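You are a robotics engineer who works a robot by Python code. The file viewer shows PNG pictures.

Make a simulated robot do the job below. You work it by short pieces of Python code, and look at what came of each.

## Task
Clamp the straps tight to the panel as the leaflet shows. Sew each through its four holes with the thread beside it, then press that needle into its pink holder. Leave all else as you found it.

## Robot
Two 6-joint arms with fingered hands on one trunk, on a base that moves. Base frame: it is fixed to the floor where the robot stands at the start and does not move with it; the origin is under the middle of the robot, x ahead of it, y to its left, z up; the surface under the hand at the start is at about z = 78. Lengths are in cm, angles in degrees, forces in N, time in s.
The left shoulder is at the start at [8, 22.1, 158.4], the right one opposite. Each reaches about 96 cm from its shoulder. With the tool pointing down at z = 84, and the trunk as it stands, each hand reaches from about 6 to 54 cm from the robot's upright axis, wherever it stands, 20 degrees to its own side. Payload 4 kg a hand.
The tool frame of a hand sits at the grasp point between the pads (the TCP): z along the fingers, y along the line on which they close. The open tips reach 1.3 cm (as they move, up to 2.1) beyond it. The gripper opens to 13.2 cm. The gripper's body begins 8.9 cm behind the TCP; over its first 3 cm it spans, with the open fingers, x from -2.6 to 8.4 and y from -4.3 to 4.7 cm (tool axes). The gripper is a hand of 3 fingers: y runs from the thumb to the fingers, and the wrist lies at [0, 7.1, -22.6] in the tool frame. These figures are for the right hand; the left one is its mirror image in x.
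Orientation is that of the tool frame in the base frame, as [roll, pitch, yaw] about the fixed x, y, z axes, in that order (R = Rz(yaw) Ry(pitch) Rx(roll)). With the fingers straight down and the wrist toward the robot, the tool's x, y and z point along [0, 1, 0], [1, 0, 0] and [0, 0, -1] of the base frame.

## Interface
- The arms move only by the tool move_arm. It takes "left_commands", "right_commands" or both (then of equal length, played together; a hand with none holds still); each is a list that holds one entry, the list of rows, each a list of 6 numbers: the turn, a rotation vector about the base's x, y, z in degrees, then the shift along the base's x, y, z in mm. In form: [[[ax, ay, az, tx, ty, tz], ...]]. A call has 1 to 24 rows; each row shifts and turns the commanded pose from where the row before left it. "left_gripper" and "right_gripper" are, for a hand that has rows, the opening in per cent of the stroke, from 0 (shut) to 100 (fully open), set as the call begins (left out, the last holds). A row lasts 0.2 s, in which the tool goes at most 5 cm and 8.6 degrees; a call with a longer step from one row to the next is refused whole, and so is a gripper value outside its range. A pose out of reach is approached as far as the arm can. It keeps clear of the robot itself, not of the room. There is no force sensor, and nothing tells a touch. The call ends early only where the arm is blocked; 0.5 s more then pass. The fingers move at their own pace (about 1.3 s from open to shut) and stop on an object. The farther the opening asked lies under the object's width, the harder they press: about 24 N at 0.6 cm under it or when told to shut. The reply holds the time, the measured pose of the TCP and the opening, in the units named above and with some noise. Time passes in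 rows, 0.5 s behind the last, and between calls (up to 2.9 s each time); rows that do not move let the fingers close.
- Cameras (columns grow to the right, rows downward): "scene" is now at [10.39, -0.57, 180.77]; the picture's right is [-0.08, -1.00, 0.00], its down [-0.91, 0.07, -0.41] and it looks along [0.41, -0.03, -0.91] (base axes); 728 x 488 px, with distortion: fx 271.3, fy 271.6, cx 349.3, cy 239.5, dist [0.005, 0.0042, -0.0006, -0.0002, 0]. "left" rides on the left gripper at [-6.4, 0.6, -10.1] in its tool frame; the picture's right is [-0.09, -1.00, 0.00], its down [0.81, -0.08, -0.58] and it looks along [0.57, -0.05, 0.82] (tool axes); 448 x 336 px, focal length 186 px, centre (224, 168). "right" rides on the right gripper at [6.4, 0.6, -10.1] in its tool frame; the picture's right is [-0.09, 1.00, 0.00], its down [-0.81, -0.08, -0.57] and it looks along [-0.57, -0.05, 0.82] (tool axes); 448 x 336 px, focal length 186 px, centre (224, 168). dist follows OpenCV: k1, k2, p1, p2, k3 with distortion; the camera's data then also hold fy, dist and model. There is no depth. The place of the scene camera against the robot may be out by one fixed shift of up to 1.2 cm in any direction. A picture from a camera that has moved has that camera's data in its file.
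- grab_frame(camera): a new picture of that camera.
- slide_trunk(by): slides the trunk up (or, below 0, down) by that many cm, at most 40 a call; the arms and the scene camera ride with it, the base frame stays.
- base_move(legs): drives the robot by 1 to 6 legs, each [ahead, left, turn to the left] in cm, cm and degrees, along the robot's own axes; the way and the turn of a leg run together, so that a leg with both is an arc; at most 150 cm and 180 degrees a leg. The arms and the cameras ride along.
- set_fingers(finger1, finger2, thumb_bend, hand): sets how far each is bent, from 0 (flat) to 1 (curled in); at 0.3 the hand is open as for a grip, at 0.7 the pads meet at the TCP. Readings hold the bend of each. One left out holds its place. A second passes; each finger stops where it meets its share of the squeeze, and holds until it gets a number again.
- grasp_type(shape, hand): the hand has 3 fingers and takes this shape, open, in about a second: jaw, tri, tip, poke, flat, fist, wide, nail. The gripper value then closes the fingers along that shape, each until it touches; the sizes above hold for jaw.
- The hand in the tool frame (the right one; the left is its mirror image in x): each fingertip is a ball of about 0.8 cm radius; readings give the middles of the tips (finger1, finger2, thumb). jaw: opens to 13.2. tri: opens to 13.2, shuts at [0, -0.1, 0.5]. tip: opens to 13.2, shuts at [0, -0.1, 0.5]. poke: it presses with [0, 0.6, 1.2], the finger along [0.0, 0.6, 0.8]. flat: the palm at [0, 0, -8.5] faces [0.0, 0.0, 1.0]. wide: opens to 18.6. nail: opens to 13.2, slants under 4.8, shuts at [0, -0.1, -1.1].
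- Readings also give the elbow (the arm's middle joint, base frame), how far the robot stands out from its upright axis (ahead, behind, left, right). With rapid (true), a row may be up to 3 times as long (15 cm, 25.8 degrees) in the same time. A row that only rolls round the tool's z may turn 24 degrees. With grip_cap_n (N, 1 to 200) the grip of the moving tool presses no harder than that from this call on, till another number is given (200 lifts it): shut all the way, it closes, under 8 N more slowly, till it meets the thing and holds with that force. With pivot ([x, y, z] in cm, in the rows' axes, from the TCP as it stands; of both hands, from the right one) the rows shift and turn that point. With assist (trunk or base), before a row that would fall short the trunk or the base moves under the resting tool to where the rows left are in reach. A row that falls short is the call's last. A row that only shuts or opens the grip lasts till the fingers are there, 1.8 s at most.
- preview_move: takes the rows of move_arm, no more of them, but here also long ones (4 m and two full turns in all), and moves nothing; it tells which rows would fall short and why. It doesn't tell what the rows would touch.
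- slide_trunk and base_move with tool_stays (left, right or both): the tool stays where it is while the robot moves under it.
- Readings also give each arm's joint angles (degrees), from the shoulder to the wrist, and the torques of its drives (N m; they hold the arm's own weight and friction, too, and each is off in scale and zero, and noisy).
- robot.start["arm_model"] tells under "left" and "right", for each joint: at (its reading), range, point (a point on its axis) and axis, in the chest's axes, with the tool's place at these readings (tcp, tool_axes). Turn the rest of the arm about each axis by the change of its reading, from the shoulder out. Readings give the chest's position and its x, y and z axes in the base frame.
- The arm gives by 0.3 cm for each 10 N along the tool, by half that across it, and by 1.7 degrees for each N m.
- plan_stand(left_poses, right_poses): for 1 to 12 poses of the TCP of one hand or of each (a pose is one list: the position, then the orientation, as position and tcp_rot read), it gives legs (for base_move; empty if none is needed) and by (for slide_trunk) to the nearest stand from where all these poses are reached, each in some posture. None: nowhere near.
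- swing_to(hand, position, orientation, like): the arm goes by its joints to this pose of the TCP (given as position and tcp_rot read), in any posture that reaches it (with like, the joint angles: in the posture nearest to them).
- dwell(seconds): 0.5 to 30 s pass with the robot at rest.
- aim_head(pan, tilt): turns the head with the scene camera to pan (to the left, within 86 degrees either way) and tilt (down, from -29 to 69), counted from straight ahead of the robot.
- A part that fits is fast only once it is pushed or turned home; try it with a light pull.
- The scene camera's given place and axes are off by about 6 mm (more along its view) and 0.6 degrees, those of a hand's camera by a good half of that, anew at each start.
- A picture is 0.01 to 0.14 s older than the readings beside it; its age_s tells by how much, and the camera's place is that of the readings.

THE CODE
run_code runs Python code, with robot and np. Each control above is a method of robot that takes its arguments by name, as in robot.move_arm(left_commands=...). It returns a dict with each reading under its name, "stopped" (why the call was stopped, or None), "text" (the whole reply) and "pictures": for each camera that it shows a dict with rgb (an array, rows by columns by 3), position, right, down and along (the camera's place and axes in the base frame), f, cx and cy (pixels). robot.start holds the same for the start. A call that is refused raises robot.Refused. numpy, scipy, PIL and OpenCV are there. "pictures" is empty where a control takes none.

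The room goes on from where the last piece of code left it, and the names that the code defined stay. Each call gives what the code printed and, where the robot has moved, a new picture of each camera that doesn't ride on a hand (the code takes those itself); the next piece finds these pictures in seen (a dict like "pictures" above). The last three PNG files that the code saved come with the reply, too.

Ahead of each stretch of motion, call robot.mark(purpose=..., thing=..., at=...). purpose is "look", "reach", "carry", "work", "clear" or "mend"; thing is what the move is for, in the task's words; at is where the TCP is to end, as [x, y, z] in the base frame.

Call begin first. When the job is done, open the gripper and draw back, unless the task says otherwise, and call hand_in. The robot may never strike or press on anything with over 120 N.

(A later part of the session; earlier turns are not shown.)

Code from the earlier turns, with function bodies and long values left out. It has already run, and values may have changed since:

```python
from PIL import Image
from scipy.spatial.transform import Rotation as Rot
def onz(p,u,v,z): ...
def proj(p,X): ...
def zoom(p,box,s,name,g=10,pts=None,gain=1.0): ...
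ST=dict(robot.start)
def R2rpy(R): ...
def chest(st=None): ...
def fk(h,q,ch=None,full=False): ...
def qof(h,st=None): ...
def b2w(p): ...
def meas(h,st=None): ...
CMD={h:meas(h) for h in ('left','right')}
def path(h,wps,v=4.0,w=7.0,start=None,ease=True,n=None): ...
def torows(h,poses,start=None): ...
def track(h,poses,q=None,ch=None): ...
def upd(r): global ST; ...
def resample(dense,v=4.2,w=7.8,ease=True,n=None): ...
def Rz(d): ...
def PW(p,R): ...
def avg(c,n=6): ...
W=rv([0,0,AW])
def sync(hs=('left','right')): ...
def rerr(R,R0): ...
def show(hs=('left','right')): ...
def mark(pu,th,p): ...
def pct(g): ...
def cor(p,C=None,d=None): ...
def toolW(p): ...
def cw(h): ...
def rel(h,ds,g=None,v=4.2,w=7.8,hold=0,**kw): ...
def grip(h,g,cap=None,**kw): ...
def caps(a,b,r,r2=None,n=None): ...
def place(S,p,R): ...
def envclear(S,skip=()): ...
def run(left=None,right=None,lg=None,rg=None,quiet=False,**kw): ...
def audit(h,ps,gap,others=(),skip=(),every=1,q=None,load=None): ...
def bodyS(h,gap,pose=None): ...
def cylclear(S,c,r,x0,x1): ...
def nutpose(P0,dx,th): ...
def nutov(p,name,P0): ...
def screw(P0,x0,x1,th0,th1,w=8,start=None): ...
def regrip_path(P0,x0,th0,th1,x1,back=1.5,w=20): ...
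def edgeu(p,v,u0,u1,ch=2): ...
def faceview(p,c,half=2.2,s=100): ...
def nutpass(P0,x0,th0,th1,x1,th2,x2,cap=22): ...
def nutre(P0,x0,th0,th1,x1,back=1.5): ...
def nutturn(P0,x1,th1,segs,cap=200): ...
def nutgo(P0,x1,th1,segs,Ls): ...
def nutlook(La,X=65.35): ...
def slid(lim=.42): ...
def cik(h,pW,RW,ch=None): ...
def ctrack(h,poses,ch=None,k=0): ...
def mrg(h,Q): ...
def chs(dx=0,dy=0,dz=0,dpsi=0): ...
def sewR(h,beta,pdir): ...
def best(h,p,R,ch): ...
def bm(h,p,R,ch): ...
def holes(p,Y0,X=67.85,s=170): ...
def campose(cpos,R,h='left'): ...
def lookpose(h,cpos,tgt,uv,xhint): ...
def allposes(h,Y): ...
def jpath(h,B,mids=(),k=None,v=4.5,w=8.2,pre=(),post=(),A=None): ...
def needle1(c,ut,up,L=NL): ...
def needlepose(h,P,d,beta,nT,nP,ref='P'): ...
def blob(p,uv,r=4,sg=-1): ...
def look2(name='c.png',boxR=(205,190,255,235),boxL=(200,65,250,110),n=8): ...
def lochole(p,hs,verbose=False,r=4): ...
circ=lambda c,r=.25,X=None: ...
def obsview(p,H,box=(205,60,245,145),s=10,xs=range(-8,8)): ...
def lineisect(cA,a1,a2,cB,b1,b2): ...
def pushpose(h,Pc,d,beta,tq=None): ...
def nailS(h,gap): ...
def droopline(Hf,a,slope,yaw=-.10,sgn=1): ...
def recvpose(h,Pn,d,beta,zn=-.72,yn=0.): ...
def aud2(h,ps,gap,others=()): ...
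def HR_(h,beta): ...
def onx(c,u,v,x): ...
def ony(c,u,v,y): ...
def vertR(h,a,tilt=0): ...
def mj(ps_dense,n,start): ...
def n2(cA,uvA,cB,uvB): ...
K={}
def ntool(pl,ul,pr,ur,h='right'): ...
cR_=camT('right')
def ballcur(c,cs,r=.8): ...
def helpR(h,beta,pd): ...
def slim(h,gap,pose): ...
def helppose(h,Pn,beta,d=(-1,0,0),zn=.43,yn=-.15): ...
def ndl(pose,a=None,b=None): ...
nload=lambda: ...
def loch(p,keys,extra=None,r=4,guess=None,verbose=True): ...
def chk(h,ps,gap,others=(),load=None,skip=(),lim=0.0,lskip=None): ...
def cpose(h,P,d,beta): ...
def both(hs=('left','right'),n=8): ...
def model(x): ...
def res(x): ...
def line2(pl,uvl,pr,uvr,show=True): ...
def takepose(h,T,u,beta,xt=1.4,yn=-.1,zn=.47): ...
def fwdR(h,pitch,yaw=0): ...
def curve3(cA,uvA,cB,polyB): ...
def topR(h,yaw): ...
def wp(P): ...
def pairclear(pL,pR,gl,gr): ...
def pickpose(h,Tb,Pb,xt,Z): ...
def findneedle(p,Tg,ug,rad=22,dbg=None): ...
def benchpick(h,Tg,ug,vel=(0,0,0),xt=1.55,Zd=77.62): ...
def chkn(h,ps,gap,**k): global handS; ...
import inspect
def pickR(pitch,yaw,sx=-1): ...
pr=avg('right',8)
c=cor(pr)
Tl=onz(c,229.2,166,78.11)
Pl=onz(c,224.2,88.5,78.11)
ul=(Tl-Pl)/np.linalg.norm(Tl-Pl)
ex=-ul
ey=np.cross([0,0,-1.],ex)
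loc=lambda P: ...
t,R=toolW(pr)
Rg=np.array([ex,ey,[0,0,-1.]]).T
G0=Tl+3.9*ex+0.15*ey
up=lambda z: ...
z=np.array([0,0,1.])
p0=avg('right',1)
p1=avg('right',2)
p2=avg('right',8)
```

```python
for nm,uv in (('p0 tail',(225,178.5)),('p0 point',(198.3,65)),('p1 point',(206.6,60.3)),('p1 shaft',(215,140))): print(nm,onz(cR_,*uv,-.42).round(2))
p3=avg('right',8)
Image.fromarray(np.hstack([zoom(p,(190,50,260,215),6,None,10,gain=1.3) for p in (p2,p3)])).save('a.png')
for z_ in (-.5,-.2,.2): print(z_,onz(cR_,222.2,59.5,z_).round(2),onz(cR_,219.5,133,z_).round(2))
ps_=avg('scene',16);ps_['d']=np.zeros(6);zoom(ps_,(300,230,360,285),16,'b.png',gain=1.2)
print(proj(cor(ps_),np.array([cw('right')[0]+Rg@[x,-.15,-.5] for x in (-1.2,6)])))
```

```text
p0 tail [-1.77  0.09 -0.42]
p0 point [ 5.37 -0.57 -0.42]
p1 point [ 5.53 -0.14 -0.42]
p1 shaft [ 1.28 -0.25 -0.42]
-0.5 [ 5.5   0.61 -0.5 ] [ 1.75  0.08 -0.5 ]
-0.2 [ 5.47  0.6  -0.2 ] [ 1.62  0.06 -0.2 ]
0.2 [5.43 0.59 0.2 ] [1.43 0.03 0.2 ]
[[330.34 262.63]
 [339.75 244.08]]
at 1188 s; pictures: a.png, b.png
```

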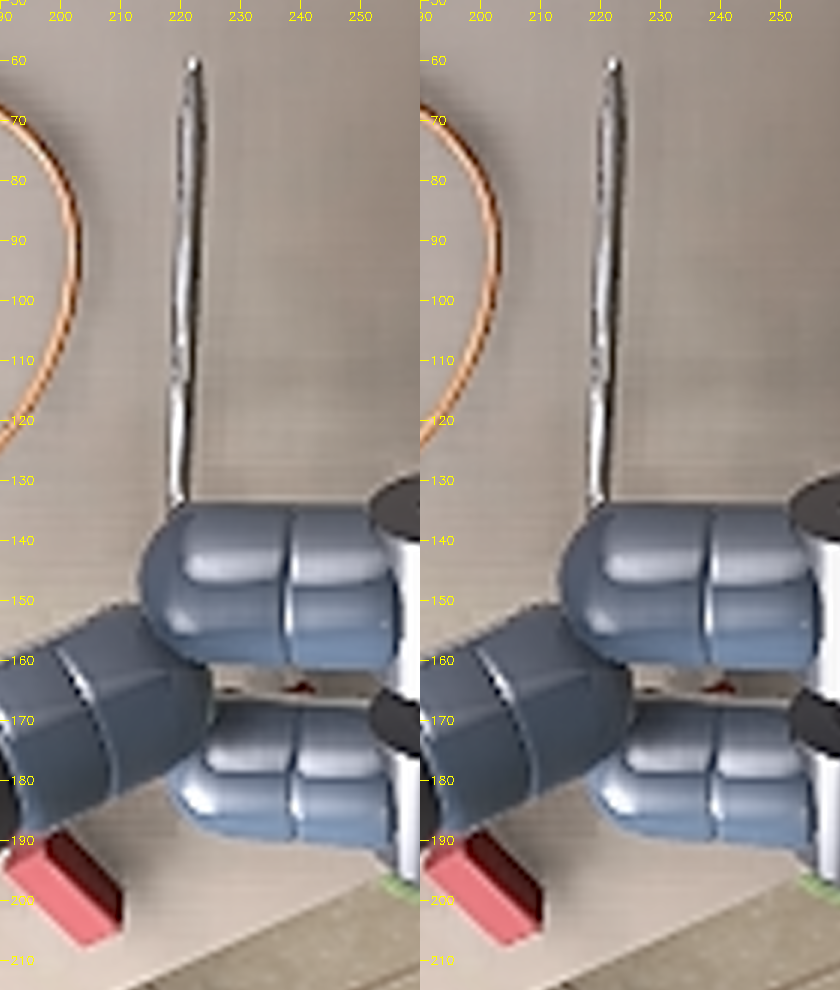

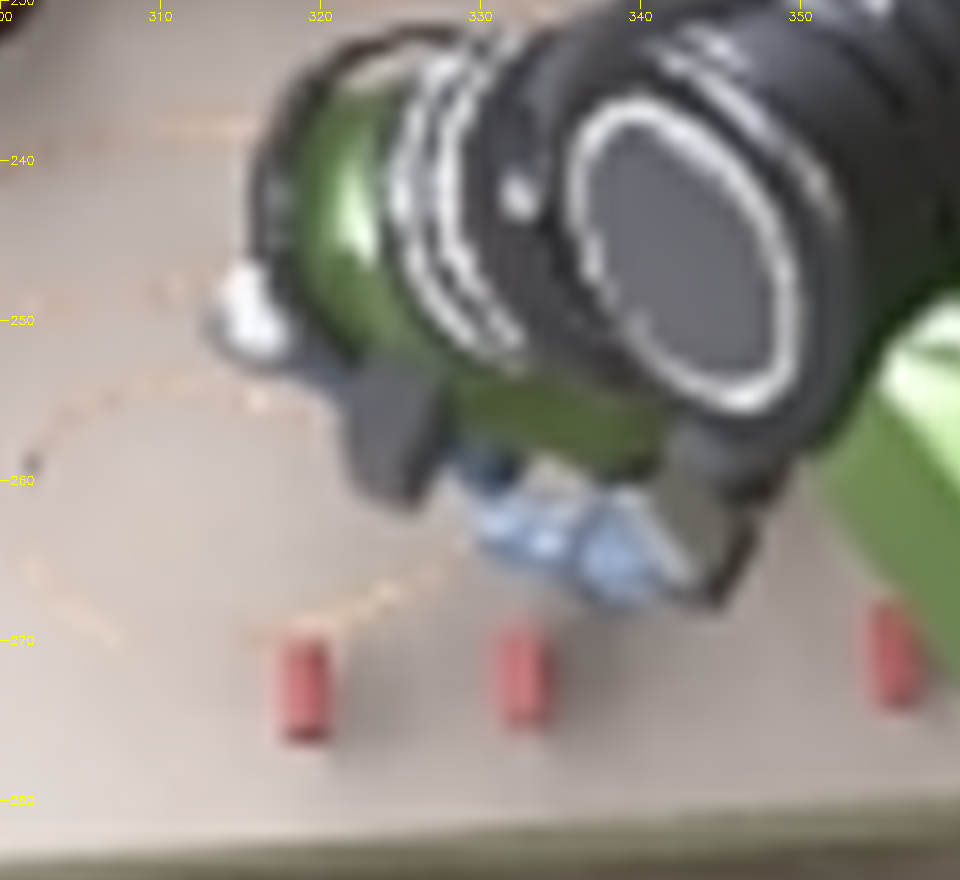

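```python
kP=np.array([5.5,.6,-.5]);kT=np.array([-1.67,-.4,-.5])
def kpose(P,pitch=82,yaw=0,tilt=0):
    u=(kP-kT)/np.linalg.norm(kP-kT);d=Rz(yaw)@np.array([0,-np.cos(np.radians(tilt)),np.sin(np.radians(tilt))]);zw=Rz(yaw)@np.array([np.sin(np.radians(pitch)),0,-np.cos(np.radians(pitch))])
    R=Rot.align_vectors([d,zw],[u,[0,0,1]],weights=[1e4,1])[0].as_matrix();return np.array(P,float)-R@kP,R
kload=np.array(caps(kT,kP,.12,n=14))
Kp=kpose((65.9,-16.6,95.2));Kin=kpose((67.5,-16.7,95.0));Kend=kpose((67.5,-18.6,95.0))
ch=chest()
for B in (Kp,Kin,Kend): print(B[0],best('right',*B,ch),envclear(place(nailS('right',0),*B)),envclear(place(kload,*B)))
oL=bodyS('left',0)
for k in (0,1):
    pR=jpath('right',Kp,mids=[(.2,(47.5,-9.2,85)),(.6,(56,-10.5,93)),(.85,(63,-11,95.5))],k=k)
    print(k,chkn('right',pR,0,others=[oL],load=kload));audit('right',pR,0,others=[oL],every=2)
```

```text
[ 66.37 -11.07  94.97] [-36, 2, 73, -148, -55, -46] m16 | [-36, 2, 73, 32, 55, 134] m38 (np.float64(1.1419177312924607), 'nutL') (np.float64(1.125993579437706), 'stackR')
[ 67.97 -11.17  94.77] [-35, 4, 70, -149, -55, -44] m14 | [-35, 4, 70, 31, 55, 136] m36 (np.float64(0.4263766628172079), 'panelJ') (np.float64(0.23000000000000143), 'strapR')
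[ 67.97 -13.07  94.77] [-32, 3, 72, -151, -54, -42] m12 | [-32, 3, 72, 29, 54, 138] m34 (np.float64(0.4263766628172079), 'panelJ') (np.float64(0.23000000000000143), 'strapR')
right 41 rows env (np.float64(1.14), 'nutL', array([ 66.4, -11.1,  95. ])) other 8.0 load (np.float64(0.73), 'nutR', array([ 65.3, -11.1,  95.2])) margin 17 err 0.00
0 True
[46.4 -9.  80.4] [-34.  -4. 100.  17. -61. 147.]  env 1.0 table [13.5] 
[46.6 -9.  81.7] [-42.  -4. 102.   4. -63. 145.]  env 2.2 table [10.6] 
[46.8 -9.1 83. ] [-49.  -4. 101.  -8. -66. 141.]  env 3.5 table [8.4] 
[47.2 -9.1 84.2] [-54.  -3.  99. -19. -69. 136.]  env 4.7 table [8.1] 
[47.7 -9.2 85.4] [-58.  -2.  96. -27. -72. 129.]  env 5.6 table [9.3] 
[48.4 -9.4 86.6] [-61.  -2.  93. -35. -74. 120.]  env 5.6 table [11.3] 
[49.2 -9.5 87.7] [-63.  -2.  90. -42. -76. 110.]  env 5.7 table [13.6] 
[50.2 -9.7 88.8] [-63.  -2.  87. -49. -78.  99.]  env 5.9 table [15.7] 
[51.3 -9.9 89.8] [-62.  -3.  86. -55. -78.  87.]  env 6.1 table [17.6] 
[ 52.5 -10.   90.7] [-60.  -4.  85. -62. -78.  75.]  env 6.2 table [19.1] 
[ 53.8 -10.2  91.6] [-58.  -6.  85. -69. -77.  61.]  env 6.9 table [19.9] 
[ 55.1 -10.4  92.5] [-54.  -7.  86. -76. -75.  47.]  env 6.4 table [19.3] 
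[ 56.5 -10.6  93.3] [-51.  -8.  87. -83. -73.  33.]  env 6.4 table [17.8] 
[ 57.9 -10.7  94. ] [-47.  -8.  88. -90. -69.  19.]  env 6.5 nutL [16.2] 
[ 59.3 -10.8  94.6] [-44.  -8.  89. -97. -66.   6.]  env 5.3 nutL [14.6] 
[ 60.7 -10.9  95.1] [ -42.   -7.   89. -105.  -62.   -6.]  env 4.2 nutL [13.0] 
[ 62.1 -11.   95.4] [ -40.   -6.   88. -112.  -59.  -17.]  env 3.1 nutL [11.6] 
[ 63.3 -11.   95.5] [ -39.   -4.   86. -121.  -56.  -27.]  env 2.0 nutL [10.5] 
[ 64.5 -11.   95.4] [ -38.   -2.   83. -130.  -55.  -35.]  env 1.2 nutL [9.5] 
[ 65.6 -11.1  95.2] [ -37.    0.   78. -140.  -55.  -42.]  env 0.7 stackL [8.7] 
[ 66.4 -11.1  95. ] [ -36.    2.   73. -147.  -55.  -47.]  env 0.4 panelJ [8.2] 
right 13 rows env (np.float64(1.14), 'nutL', array([ 66.4, -11.1,  95. ])) other 8.7 load (np.float64(1.13), 'stackR', array([ 66.4, -11.1,  95. ])) margin 22 err 0.01
1 True
[46.5 -9.  81.1] [-32.  -6. 103.  21. -58. 147.]  env 1.7 table [14.8] 
[47.6 -9.2 85.2] [-32. -14. 112.  22. -43. 146.]  env 5.6 table [16.8] 
[50.4 -9.7 88.9] [-31. -18. 114.  22. -26. 145.]  env 9.1 table [15.9] 
[ 54.5 -10.3  92.1] [-31. -18. 111.  16.  -7. 150.]  env 9.4 nutL [15.4] 
[ 59.2 -10.8  94.6] [-32. -14. 103.  36.  13. 130.]  env 5.1 nutL [14.6] 
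[ 63.7 -11.   95.5] [-35.  -6.  89.  33.  36. 132.]  env 1.8 nutL [10.3] 
[ 66.4 -11.1  95. ] [-36.   2.  73.  33.  55. 133.]  env 0.4 panelJ [8.2]
at 1188 s; pictures: none, as the robot has not moved
```

```python
pR=jpath('right',Kp,mids=[(.2,(47.5,-9.2,85)),(.6,(56,-10.5,93)),(.85,(62.6,-11,95.5))],k=1,v=3.5,w=6)
assert chkn('right',pR,0,others=[oL],load=kload)
r=robot.preview_move(right_commands=[torows('right',pR)]);print(r['text'])
```

```text
right 18 rows env (np.float64(1.14), 'nutL', array([ 66.4, -11.1,  95. ])) other 8.7 load (np.float64(1.13), 'stackR', array([ 66.4, -11.1,  95. ])) margin 19 err 0.01
right hand would fall short: row 11, 12, 13, 14, 15 (row 11: joint 6 at its end (1 is at the shoulder); short by 0.9 cm and 3.0 degrees; another posture of the arm reaches the last pose; with assist the robot looks for a place from which the rows are in reach)
right fingertips at the last pose, as now bent (base frame): [[59.6, -28.9, 94.9], [60.3, -26.6, 94.7], [60.0, -27.6, 95.8]]
at 1191 s; pictures: scene
```

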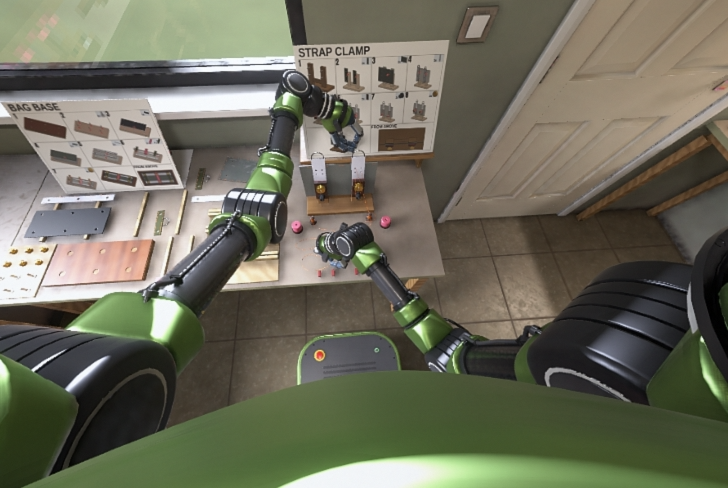

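```python
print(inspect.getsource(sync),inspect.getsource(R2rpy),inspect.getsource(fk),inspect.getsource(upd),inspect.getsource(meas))
print([k for k in ST if 'right' in k]);print(ST['right_tcp_rot'] if 'right_tcp_rot' in ST else '',R2rpy(CMD['right'][1]))
A1=wp(pR[3]);print(A1[0]);qa=track('right',pR[:4])[0][-1]
B1=kpose((62.5,-16.6,95.5),pitch=80);qb=cik('right',*B1)[1];print(qa,qb)
for s in np.linspace(0,1,9):
    p,R=fk('right',qa+s*(qb-qa));p,R=b2w(p),W.T@R;print(p.round(1),'%.1f %s'%envclear(np.vstack([place(nailS('right',0),p,R),place(kload,p,R)])))
```

```text
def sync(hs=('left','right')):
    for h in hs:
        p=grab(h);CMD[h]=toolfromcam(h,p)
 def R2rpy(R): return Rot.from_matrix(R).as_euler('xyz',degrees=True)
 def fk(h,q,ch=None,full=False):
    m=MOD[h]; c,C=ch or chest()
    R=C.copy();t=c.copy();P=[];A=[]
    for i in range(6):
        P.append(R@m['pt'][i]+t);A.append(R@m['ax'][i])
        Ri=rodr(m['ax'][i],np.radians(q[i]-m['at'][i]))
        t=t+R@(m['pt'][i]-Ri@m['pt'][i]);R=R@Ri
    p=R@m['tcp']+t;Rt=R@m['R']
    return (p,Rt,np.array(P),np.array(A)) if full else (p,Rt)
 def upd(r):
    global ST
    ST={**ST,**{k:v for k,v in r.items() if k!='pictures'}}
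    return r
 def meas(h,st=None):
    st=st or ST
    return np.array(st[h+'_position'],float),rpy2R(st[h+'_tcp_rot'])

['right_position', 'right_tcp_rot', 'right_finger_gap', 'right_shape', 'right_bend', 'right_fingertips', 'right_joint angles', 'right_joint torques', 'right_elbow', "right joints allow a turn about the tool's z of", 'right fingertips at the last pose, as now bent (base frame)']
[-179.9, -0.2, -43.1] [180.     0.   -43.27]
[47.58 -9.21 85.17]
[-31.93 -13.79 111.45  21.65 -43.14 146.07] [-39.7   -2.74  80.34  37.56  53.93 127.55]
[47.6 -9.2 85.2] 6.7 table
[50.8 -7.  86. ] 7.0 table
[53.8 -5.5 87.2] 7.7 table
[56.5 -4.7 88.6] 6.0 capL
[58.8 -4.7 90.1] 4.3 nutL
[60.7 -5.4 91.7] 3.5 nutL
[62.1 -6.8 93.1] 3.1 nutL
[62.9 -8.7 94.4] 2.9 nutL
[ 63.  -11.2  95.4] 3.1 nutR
at 1191 s; pictures: none, as the robot has not moved
```

```python
def swing(h,B,q):
    p,R=PW(*B)
    try: r=robot.swing_to(hand=h,position=[float(x) for x in p],orientation=[float(x) for x in R2rpy(R)],like=[float(x) for x in q])
    except robot.Refused as e:
        print('refused',e);raise
    upd(r);CMD[h]=(p,R);print(r['stopped'],r['t']);show([h]);return r
mark('mend','right thread loop caught under the cap',Kp[0])
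run(right=pR[:4])
r=swing('right',B1,qb)
pr=avg('right',8);K['n3']=pr
Image.fromarray(np.asarray(pr['rgb']).astype(np.uint8)).resize((1344,1008),Image.BICUBIC).save('a.png')
```

```text
t 1192.6
right W [47.61 -9.37 85.2 ] err [ 0.02 -0.16  0.03] rot err [-0.08 -0.13  0.24] gap 0.0 q [-32.4 -14.5 112.3  21.  -43.  146.4]
refused like must be a list of 7 entries
Traceback (most recent call last):
  File "code469", line 9, in <module>
    r=swing('right',B1,qb)
  File "code469", line 3, in swing
    try: r=robot.swing_to(hand=h,position=[float(x) for x in p],orientation=[float(x) for x in R2rpy(R)],like=[float(x) for x in q])
           ~~~~~~~~~~~~~~^^^^^^^^^^^^^^^^^^^^^^^^^^^^^^^^^^^^^^^^^^^^^^^^^^^^^^^^^^^^^^^^^^^^^^^^^^^^^^^^^^^^^^^^^^^^^^^^^^^^^^^^^^^
Refused: like must be a list of 7 entries
at 1193 s; pictures: scene
```

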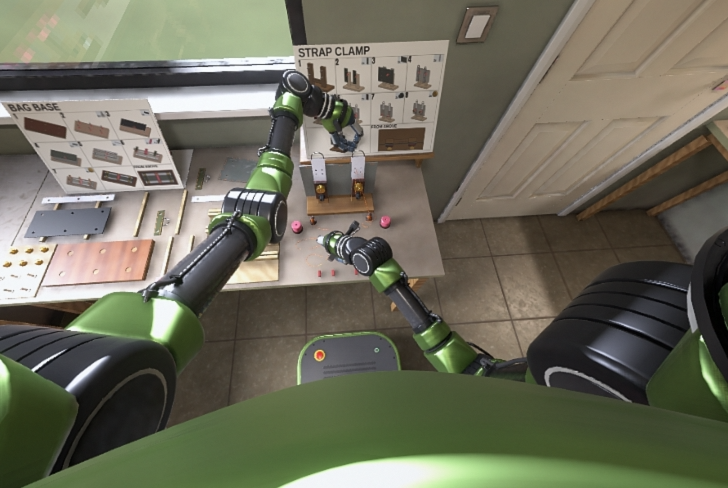

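```python
print(ST['right_joint angles'])
r=swing('right',B1,list(qb)+[qb[5]]);print(r['text'][:300])
pr=avg('right',8);K['n3']=pr
Image.fromarray(np.asarray(pr['rgb']).astype(np.uint8)).resize((1344,1008),Image.BICUBIC).save('a.png')
```

```text
[-32.4, -14.5, 0.0, 112.3, 21.0, -43.0, 146.4]
refused it found no way there; nothing moved
Traceback (most recent call last):
  File "code470", line 2, in <module>
    r=swing('right',B1,list(qb)+[qb[5]]);print(r['text'][:300])
  File "code469", line 3, in swing
    try: r=robot.swing_to(hand=h,position=[float(x) for x in p],orientation=[float(x) for x in R2rpy(R)],like=[float(x) for x in q])
           ~~~~~~~~~~~~~~^^^^^^^^^^^^^^^^^^^^^^^^^^^^^^^^^^^^^^^^^^^^^^^^^^^^^^^^^^^^^^^^^^^^^^^^^^^^^^^^^^^^^^^^^^^^^^^^^^^^^^^^^^^
Refused: it found no way there; nothing moved
at 1196 s; pictures: scene
```

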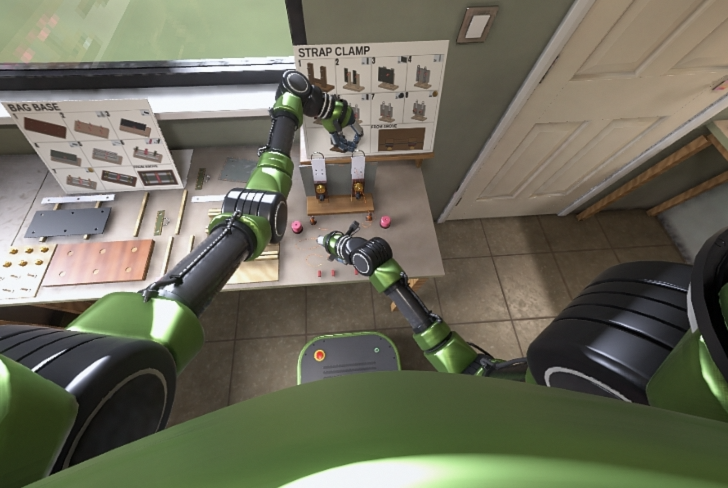

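```python
r=swing('right',B1,[qb[0],qb[1],0,*qb[2:]]);print(r['text'][:300])
pr=avg('right',8);K['n3']=pr
Image.fromarray(np.asarray(pr['rgb']).astype(np.uint8)).resize((1344,1008),Image.BICUBIC).save('a.png')
```

```text
refused it found no way there; nothing moved
Traceback (most recent call last):
  File "code471", line 1, in <module>
    r=swing('right',B1,[qb[0],qb[1],0,*qb[2:]]);print(r['text'][:300])
  File "code469", line 3, in swing
    try: r=robot.swing_to(hand=h,position=[float(x) for x in p],orientation=[float(x) for x in R2rpy(R)],like=[float(x) for x in q])
           ~~~~~~~~~~~~~~^^^^^^^^^^^^^^^^^^^^^^^^^^^^^^^^^^^^^^^^^^^^^^^^^^^^^^^^^^^^^^^^^^^^^^^^^^^^^^^^^^^^^^^^^^^^^^^^^^^^^^^^^^^
Refused: it found no way there; nothing moved
at 1198 s; pictures: scene
```

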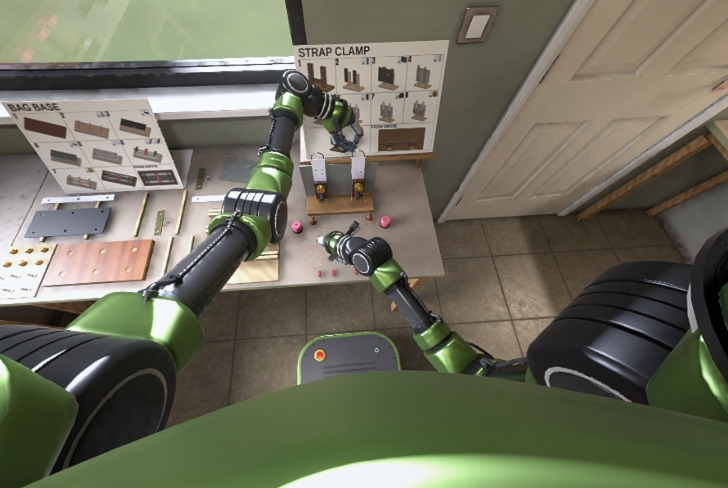

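```python
qa=qof('right');print(qa,chest())
def viaq(qs,N=30):
    d=[]
    for a,b in zip(qs[:-1],qs[1:]):
        for s in np.linspace(0,1,N,endpoint=False): d.append(fk('right',a+s*(b-a)))
    d.append(fk('right',qs[-1]));return d
p0,R0=fk('right',qa);dp=CMD['right'][0]-p0;dR=CMD['right'][1]@R0.T;print(dp,rerr(CMD['right'][1],R0))
res_={}
for j4 in (35,50,65):
    qm=np.array([-30,-15,105,j4,0,167-j4]);d=[(p+dp,dR@R) for p,R in viaq([qa,qm,qb])]
    ps=resample(d,v=3.8,w=7.5);r=robot.preview_move(right_commands=[torows('right',ps)]);res_[j4]=ps
    print(j4,len(ps),r['text'].split('\n')[0][:260],b2w(fk('right',qm)[0]).round(1))
```

```text
[-32.4 -14.5 112.3  21.  -43.  146.4] (array([  1.91, -13.73, 140.87]), array([[ 0.97,  0.25,  0.  ],
       [-0.25,  0.97, -0.  ],
       [-0.  ,  0.  ,  1.  ]]))
[ 0.48 -0.01 -0.2 ] [ 0.29  0.32 -0.16]
35 12 every row is in reach [ 57.2 -10.8  91.1]
50 12 every row is in reach [ 57.2 -10.8  91.1]
65 13 every row is in reach [ 57.2 -10.8  91.1]
at 1201 s; pictures: scene
```

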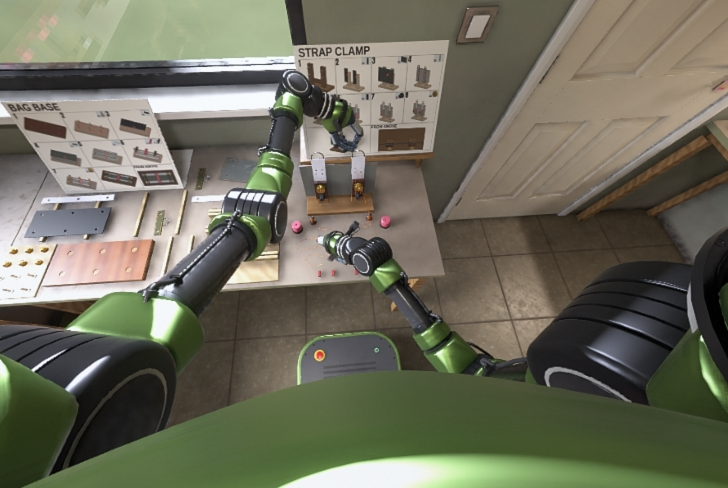

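```python
ps=res_[50]
print(chkn('right',ps,0,others=[oL],load=kload));print(track('right',ps)[0].round(0))
assert chkn('right',ps,0,others=[oL],load=kload)
run(right=ps)
pr=avg('right',8);K['n3']=pr
Image.fromarray(np.asarray(pr['rgb']).astype(np.uint8)).resize((1344,1008),Image.BICUBIC).save('a.png')
```

```text
right 12 rows env (np.float64(2.94), 'nutL', array([ 63.4, -11.2,  94.9])) other 9.0 load (np.float64(1.91), 'nutR', array([ 63.2, -11.3,  93.3])) margin 29 err 0.01
True
[[-32. -14. 111.  24. -39. 143.]
 [-31. -14. 109.  29. -32. 138.]
 [-31. -14. 108.  35. -24. 133.]
 [-31. -14. 107.  40. -16. 128.]
 [-30. -14. 105.  45.  -8. 123.]
 [-30. -14. 104.  44.  -0. 123.]
 [-31. -12. 100.  48.  10. 119.]
 [-33. -10.  95.  46.  20. 121.]
 [-35.  -8.  91.  43.  29. 123.]
 [-37.  -5.  86.  41.  39. 125.]
 [-39.  -3.  82.  39.  49. 127.]
 [-39.  -2.  79.  38.  54. 128.]]
right 12 rows env (np.float64(2.94), 'nutL', array([ 63.4, -11.2,  94.9])) other 9.0 load (np.float64(1.91), 'nutR', array([ 63.2, -11.3,  93.3])) margin 29 err 0.01
t 1207.4
right W [ 63.2  -11.19  95.15] err [-0.19 -0.09 -0.07] rot err [-0.2   0.09  0.09] gap 0.0 q [-40.   -2.6  80.4  38.4  54.  126.7]
at 1208 s; pictures: scene, a.png
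```

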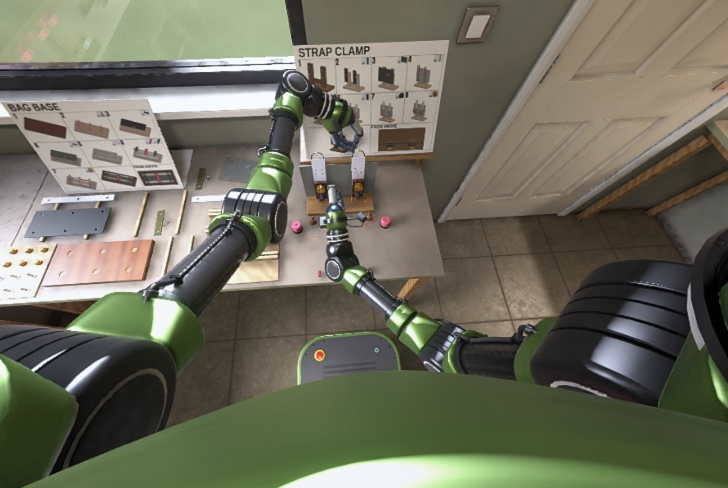

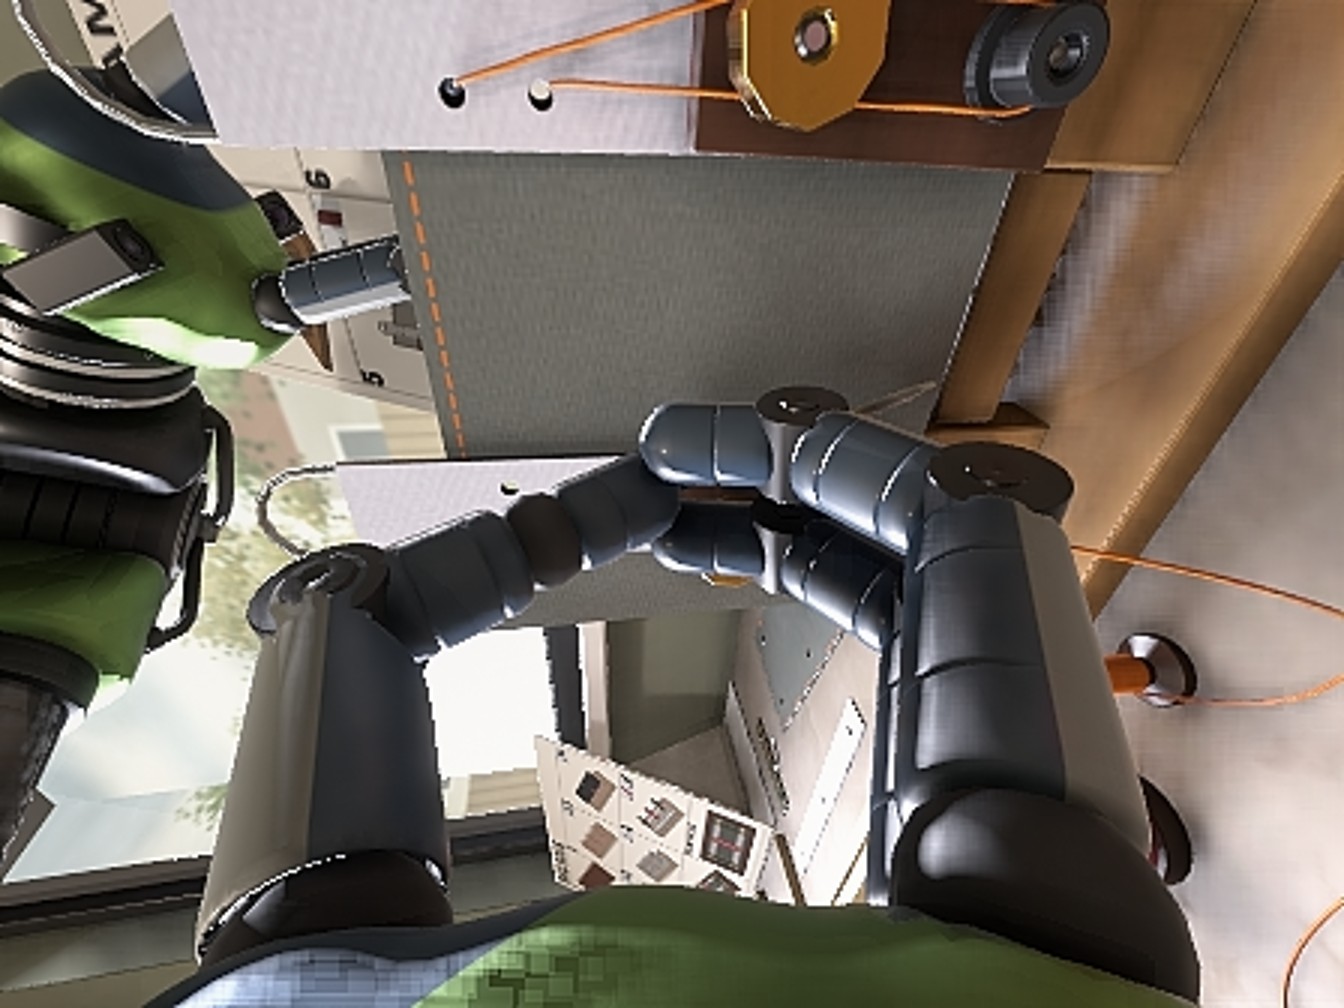

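```python
pr=avg('right',8);pr['d']=np.zeros(6);ps_=avg('scene',24);ps_['d']=np.zeros(6)
zoom(pr,(200,100,340,210),8,'a.png',gain=1.7)
zoom(ps_,(290,170,380,285),10,'b.png',gain=1.3)
for z_ in (-.5,0,1,2): print(z_,onz(cR_,312,127,z_).round(2),onz(cR_,287,137,z_).round(2))
print(ST['right_fingertips'])
```

```text
-0.5 [ 1.64  5.45 -0.5 ] [ 1.13  4.08 -0.5 ]
0 [1.41 5.68 0.  ] [0.87 4.24 0.  ]
1 [0.94 6.13 1.  ] [0.35 4.55 1.  ]
2 [0.47 6.58 2.  ] [-0.17  4.87  2.  ]
[[1.27, 0.55, -1.25], [-1.21, 0.4, -1.08], [0.05, -0.6, -1.37]]
at 1211 s; pictures: a.png, b.png
```

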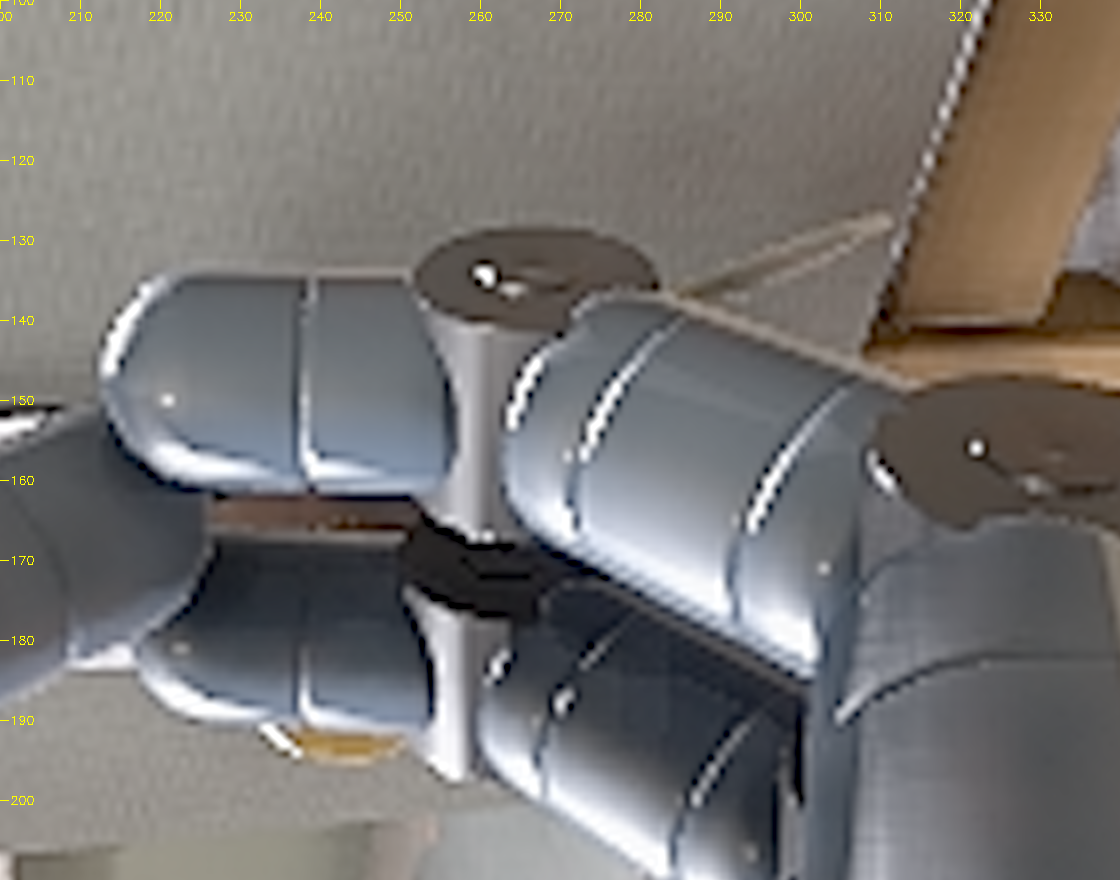

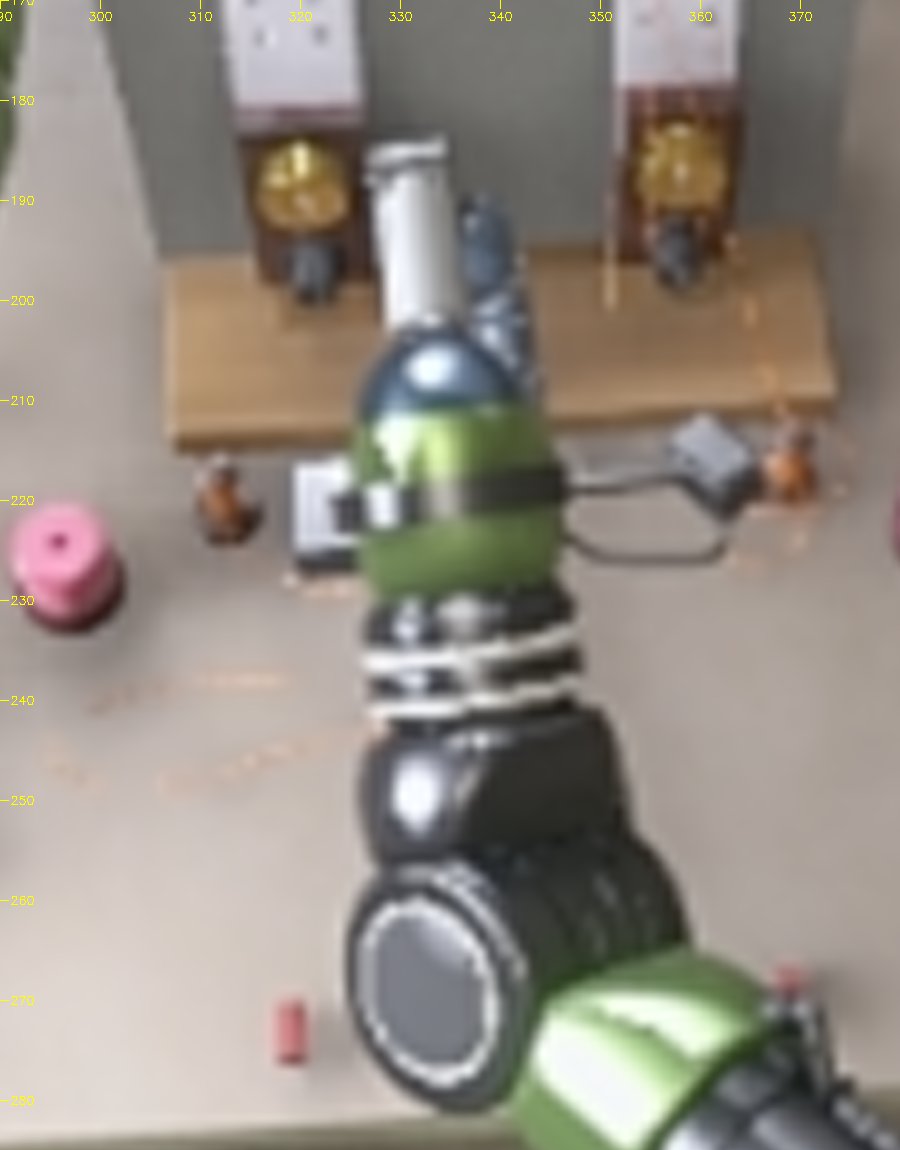

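```python
qa=qof('right');Bb=(np.array([50,-13,86.0]),topR('right',-10));qb=cik('right',*Bb)[0];print(qa,qb)
p0,R0=fk('right',qa);dp=CMD['right'][0]-p0;dR=CMD['right'][1]@R0.T
qm=np.array([-28,-15,108,50,0,117.]);d=[(p+dp,dR@R) for p,R in viaq([qa,qm,qb])]
ps=resample(d,v=3.8,w=7.5);r=robot.preview_move(right_commands=[torows('right',ps)]);print(r['text'].split('\n')[0])
hang=np.array(caps((-.5,-.3,-.5),(1.6,5.5,-.3),.12,n=10))
print(chkn('right',ps,0,others=[oL],load=hang));audit('right',ps,0,every=2)
```

```text
[-40.   -2.6  80.4  38.4  54.  126.7] [-21.56   0.89 103.89  33.35 -81.84 124.38]
every row is in reach
right 16 rows env (np.float64(2.95), 'nutL', array([ 63.5, -11.2,  95. ])) other 9.0 load (np.float64(3.6), 'nutL', array([ 63.6, -11.3,  94.8])) margin 33 err 0.01
True
[ 63.6 -11.3  94.8] [-38.  -3.  82.  39.  49. 127.]  env 1.9 nutL [] 
[ 62.8 -12.   93.5] [-34.  -8.  93.  43.  27. 124.]  env 3.1 nutL [] 
[ 60.  -12.1  93.6] [-29. -13. 104.  42.   5. 125.]  env 4.9 nutL [] 
[58.5 -9.7 92.3] [-27. -12. 107.  51. -12. 115.]  env 5.4 nutL [] 
[57.2 -8.  90. ] [-25.  -9. 106.  46. -29. 118.]  env 6.4 capL [] 
[55.4 -7.9 87.9] [-24.  -6. 105.  42. -45. 120.]  env 7.7 bobL [] 
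[53.3 -9.3 86.4] [-23.  -2. 104.  38. -62. 122.]  env 6.8 table [] 
[ 51.1 -12.1  85.8] [-22.   1. 103.  35. -78. 123.]  env 6.4 table [] 
[ 50.5 -12.9  85.8] [-21.   1. 103.  34. -82. 124.]  env 6.6 table []
at 1214 s; pictures: scene
```

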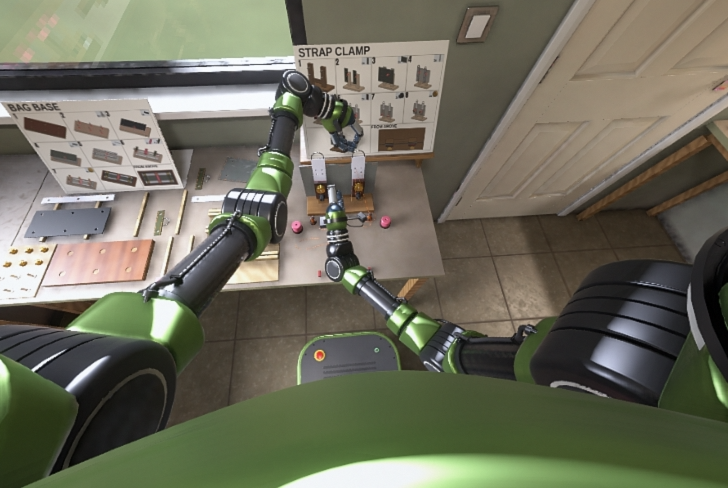

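```python
mark('mend','left needle, slipped in the grip',Bb[0])
run(right=ps)
pr=avg('right',6);K['n4']=pr;pr['d']=np.zeros(6);ps_=avg('scene',12);ps_['d']=np.zeros(6)
Image.fromarray(np.asarray(pr['rgb']).astype(np.uint8)).resize((1344,1008),Image.BICUBIC).save('a.png')
zoom(ps_,(290,200,380,285),11,'b.png',gain=1.3)
print(ST['right_fingertips'])
```

```text
t 1218.3
right W [ 50.61 -13.04  85.66] err [ 0.08 -0.09 -0.18] rot err [0.02 0.1  0.2 ] gap 0.0 q [-21.4   0.8 104.   33.6 -81.9 123.9]
[[1.27, 0.55, -1.25], [-1.21, 0.4, -1.08], [0.05, -0.6, -1.37]]
at 1219 s; pictures: scene, a.png, b.png
```

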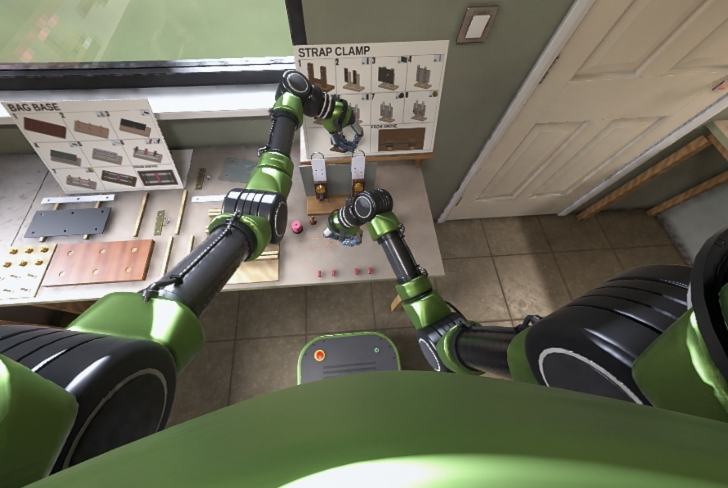

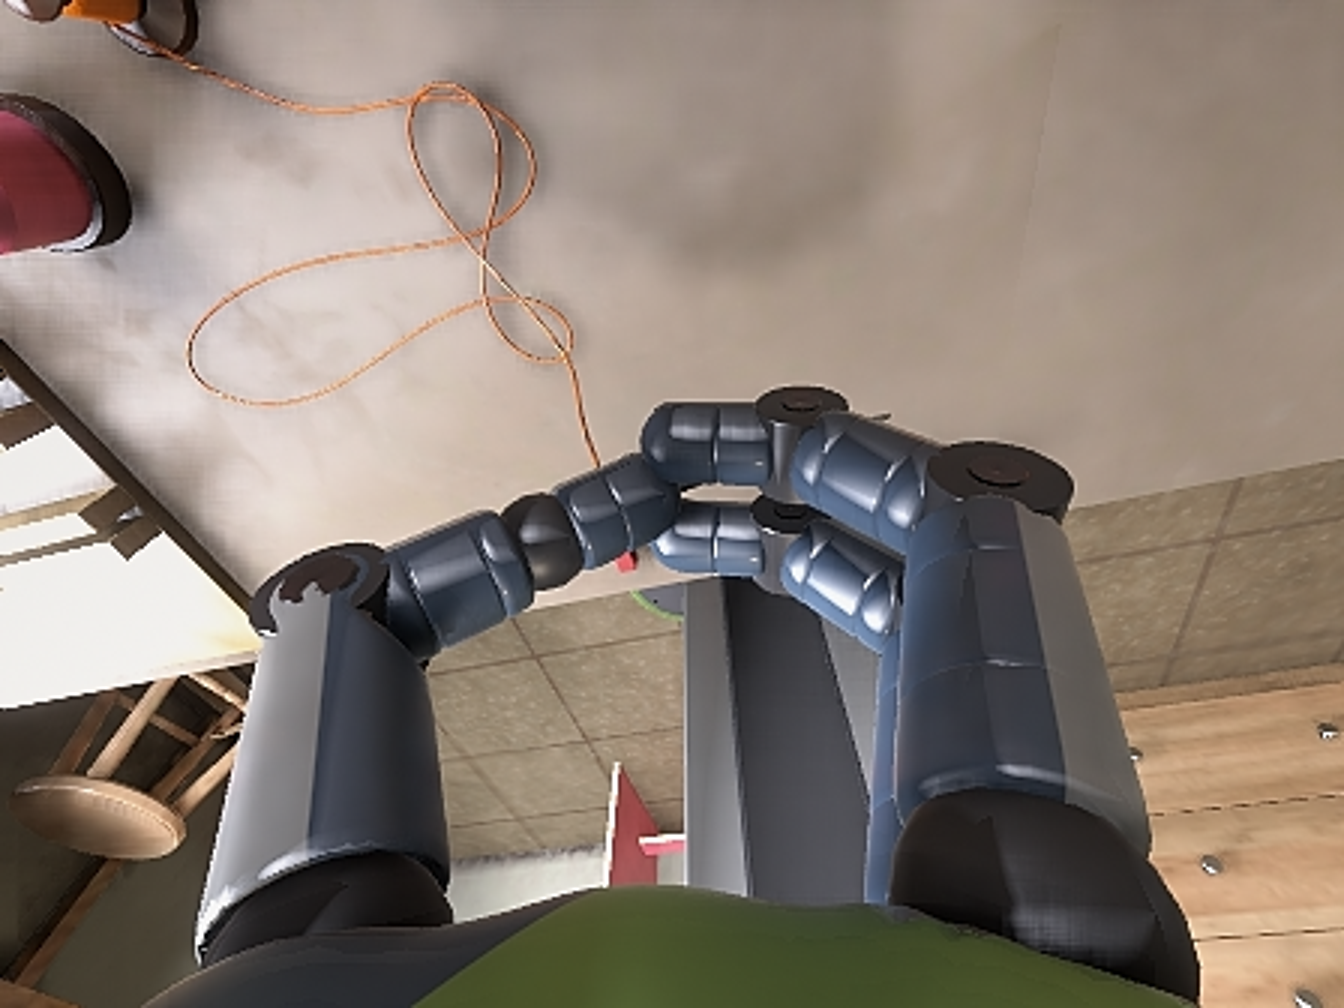

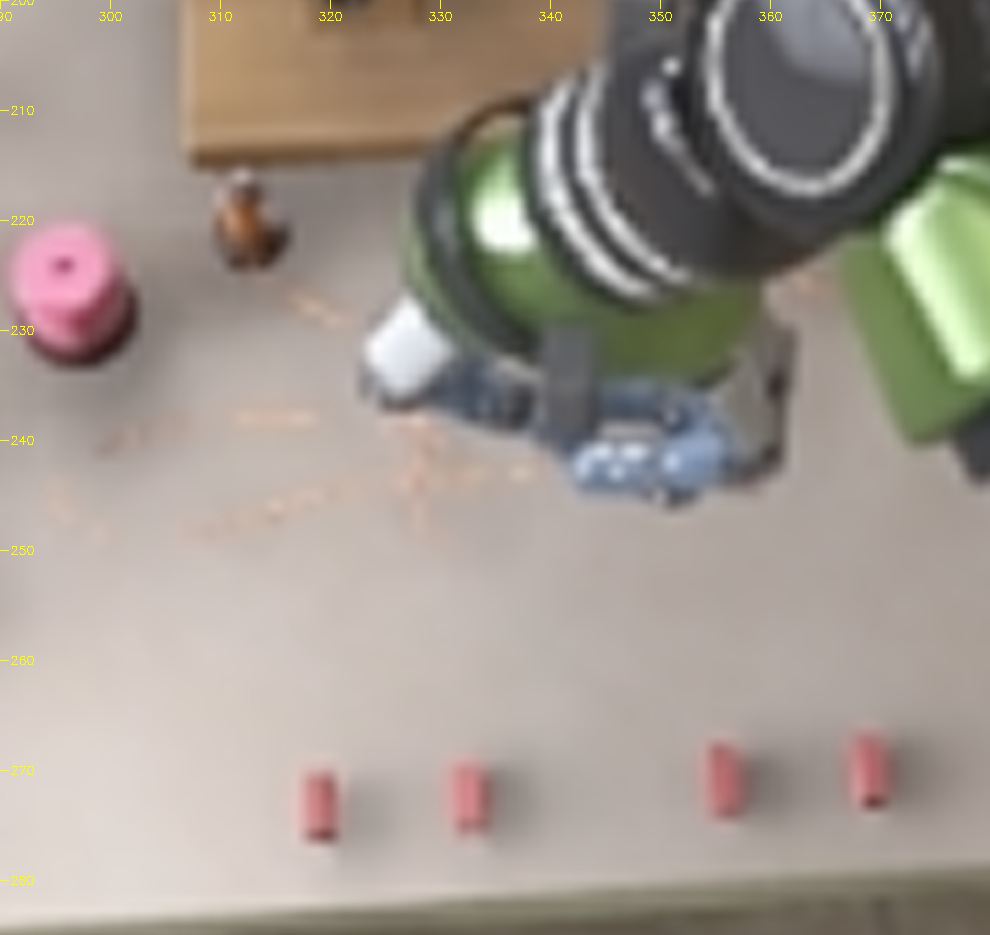

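```python
ch=chest()
for yaw in list(range(-180,180,15)):
    print(yaw,'R',best('right',(51,-14,77.62),topR('right',yaw),ch),'   L',best('left',(51,-13,77.62),topR('left',yaw),ch))
pr=avg('right',4);zoom(pr,(240,110,340,180),8,'a.png',gain=1.5)
```

```text
-180 R [-35, 14, 73, -34, -110, -59] m4 | [-35, 14, 73, 146, 110, 121] m4    L [-38, 17, 69, -33, -110, -57] m5 | [-38, 17, 69, 147, 110, 123] m5
-165 R [-36, 11, 77, -38, -103, -71] m12 | [-36, 11, 77, 142, 103, 109] m12    L [-37, 19, 66, -27, -116, -44] m0 | [-37, 19, 66, 153, 116, 136] m0
-150 R [-37, 8, 81, -40, -94, -83] m20 | [-37, 8, 81, 140, 94, 97] m20    L lim -5
-135 R [-37, 5, 85, -40, -85, -95] m29 | [-37, 5, 85, 140, 85, 85] m24    L lim -7
-120 R [-36, 3, 88, -38, -76, -108] m39 | [-36, 3, 88, 142, 76, 72] m22    L lim -8
-105 R [-35, 0, 91, -33, -67, -122] m48 | [-35, 0, 91, 147, 67, 58] m17    L lim -7
-90 R [-33, -2, 93, -25, -58, -139] m32 | [-33, -2, 93, 155, 58, 41] m9    L lim -4
-75 R [-30, -3, 94, -13, -53, -159] m12 | [-30, -3, 94, 167, 53, 21] m-2    L [-25, 19, 66, 27, -116, 45] m0 | [-25, 19, 66, -153, 116, -135] m0
-60 R lim -5    L [-24, 17, 70, 33, -110, 58] m5 | [-24, 17, 70, -147, 110, -122] m5
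-45 R [-25, -3, 94, 15, -53, 155] m16 | [-25, -3, 94, -165, 53, -25] m0    L [-23, 14, 73, 37, -103, 70] m12 | [-23, 14, 73, -143, 103, -110] m12
-30 R [-22, -1, 92, 27, -60, 136] m36 | [-22, -1, 92, -153, 60, -44] m10    L [-22, 11, 77, 40, -94, 82] m20 | [-22, 11, 77, -140, 94, -98] m20
-15 R [-20, 1, 90, 34, -68, 119] m46 | [-20, 1, 90, -146, 68, -61] m18    L [-22, 8, 81, 40, -85, 94] m29 | [-22, 8, 81, -140, 85, -86] m24
0 R [-19, 3, 87, 38, -78, 106] m37 | [-19, 3, 87, -142, 78, -74] m22    L [-23, 5, 85, 38, -76, 107] m38 | [-23, 5, 85, -142, 76, -73] m22
15 R [-18, 6, 84, 40, -87, 93] m27 | [-18, 6, 84, -140, 87, -87] m24    L [-24, 3, 88, 33, -67, 121] m48 | [-24, 3, 88, -147, 67, -59] m17
30 R [-18, 9, 80, 40, -96, 81] m18 | [-18, 9, 80, -140, 96, -99] m18    L [-26, 1, 90, 26, -59, 138] m34 | [-26, 1, 90, -154, 59, -42] m9
45 R [-19, 12, 76, 37, -104, 69] m10 | [-19, 12, 76, -143, 104, -111] m10    L [-28, -1, 92, 14, -53, 158] m14 | [-28, -1, 92, -166, 53, -22] m-1
60 R [-20, 15, 73, 33, -111, 57] m3 | [-20, 15, 73, -147, 111, -123] m3    L lim -7
75 R [-22, 17, 70, 26, -117, 44] m-2 | [-22, 17, 70, -154, 117, -136] m-2    L [-34, -1, 92, -15, -53, -157] m14 | [-34, -1, 92, 165, 53, 23] m-1
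90 R lim -6    L [-36, 1, 90, -26, -59, -137] m34 | [-36, 1, 90, 154, 59, 43] m10
105 R lim -9    L [-38, 3, 88, -34, -67, -121] m47 | [-38, 3, 88, 146, 67, 59] m17
120 R lim -10    L [-40, 5, 85, -38, -76, -106] m38 | [-40, 5, 85, 142, 76, 74] m22
135 R lim -8    L [-40, 8, 81, -40, -86, -94] m29 | [-40, 8, 81, 140, 86, 86] m24
150 R lim -5    L [-40, 11, 77, -40, -95, -82] m20 | [-40, 11, 77, 140, 95, 98] m20
165 R [-34, 16, 70, -28, -116, -46] m-1 | [-34, 16, 70, 152, 116, 134] m-1    L [-40, 14, 73, -37, -103, -70] m12 | [-40, 14, 73, 143, 103, 110] m12
at 1222 s; pictures: a.png
```

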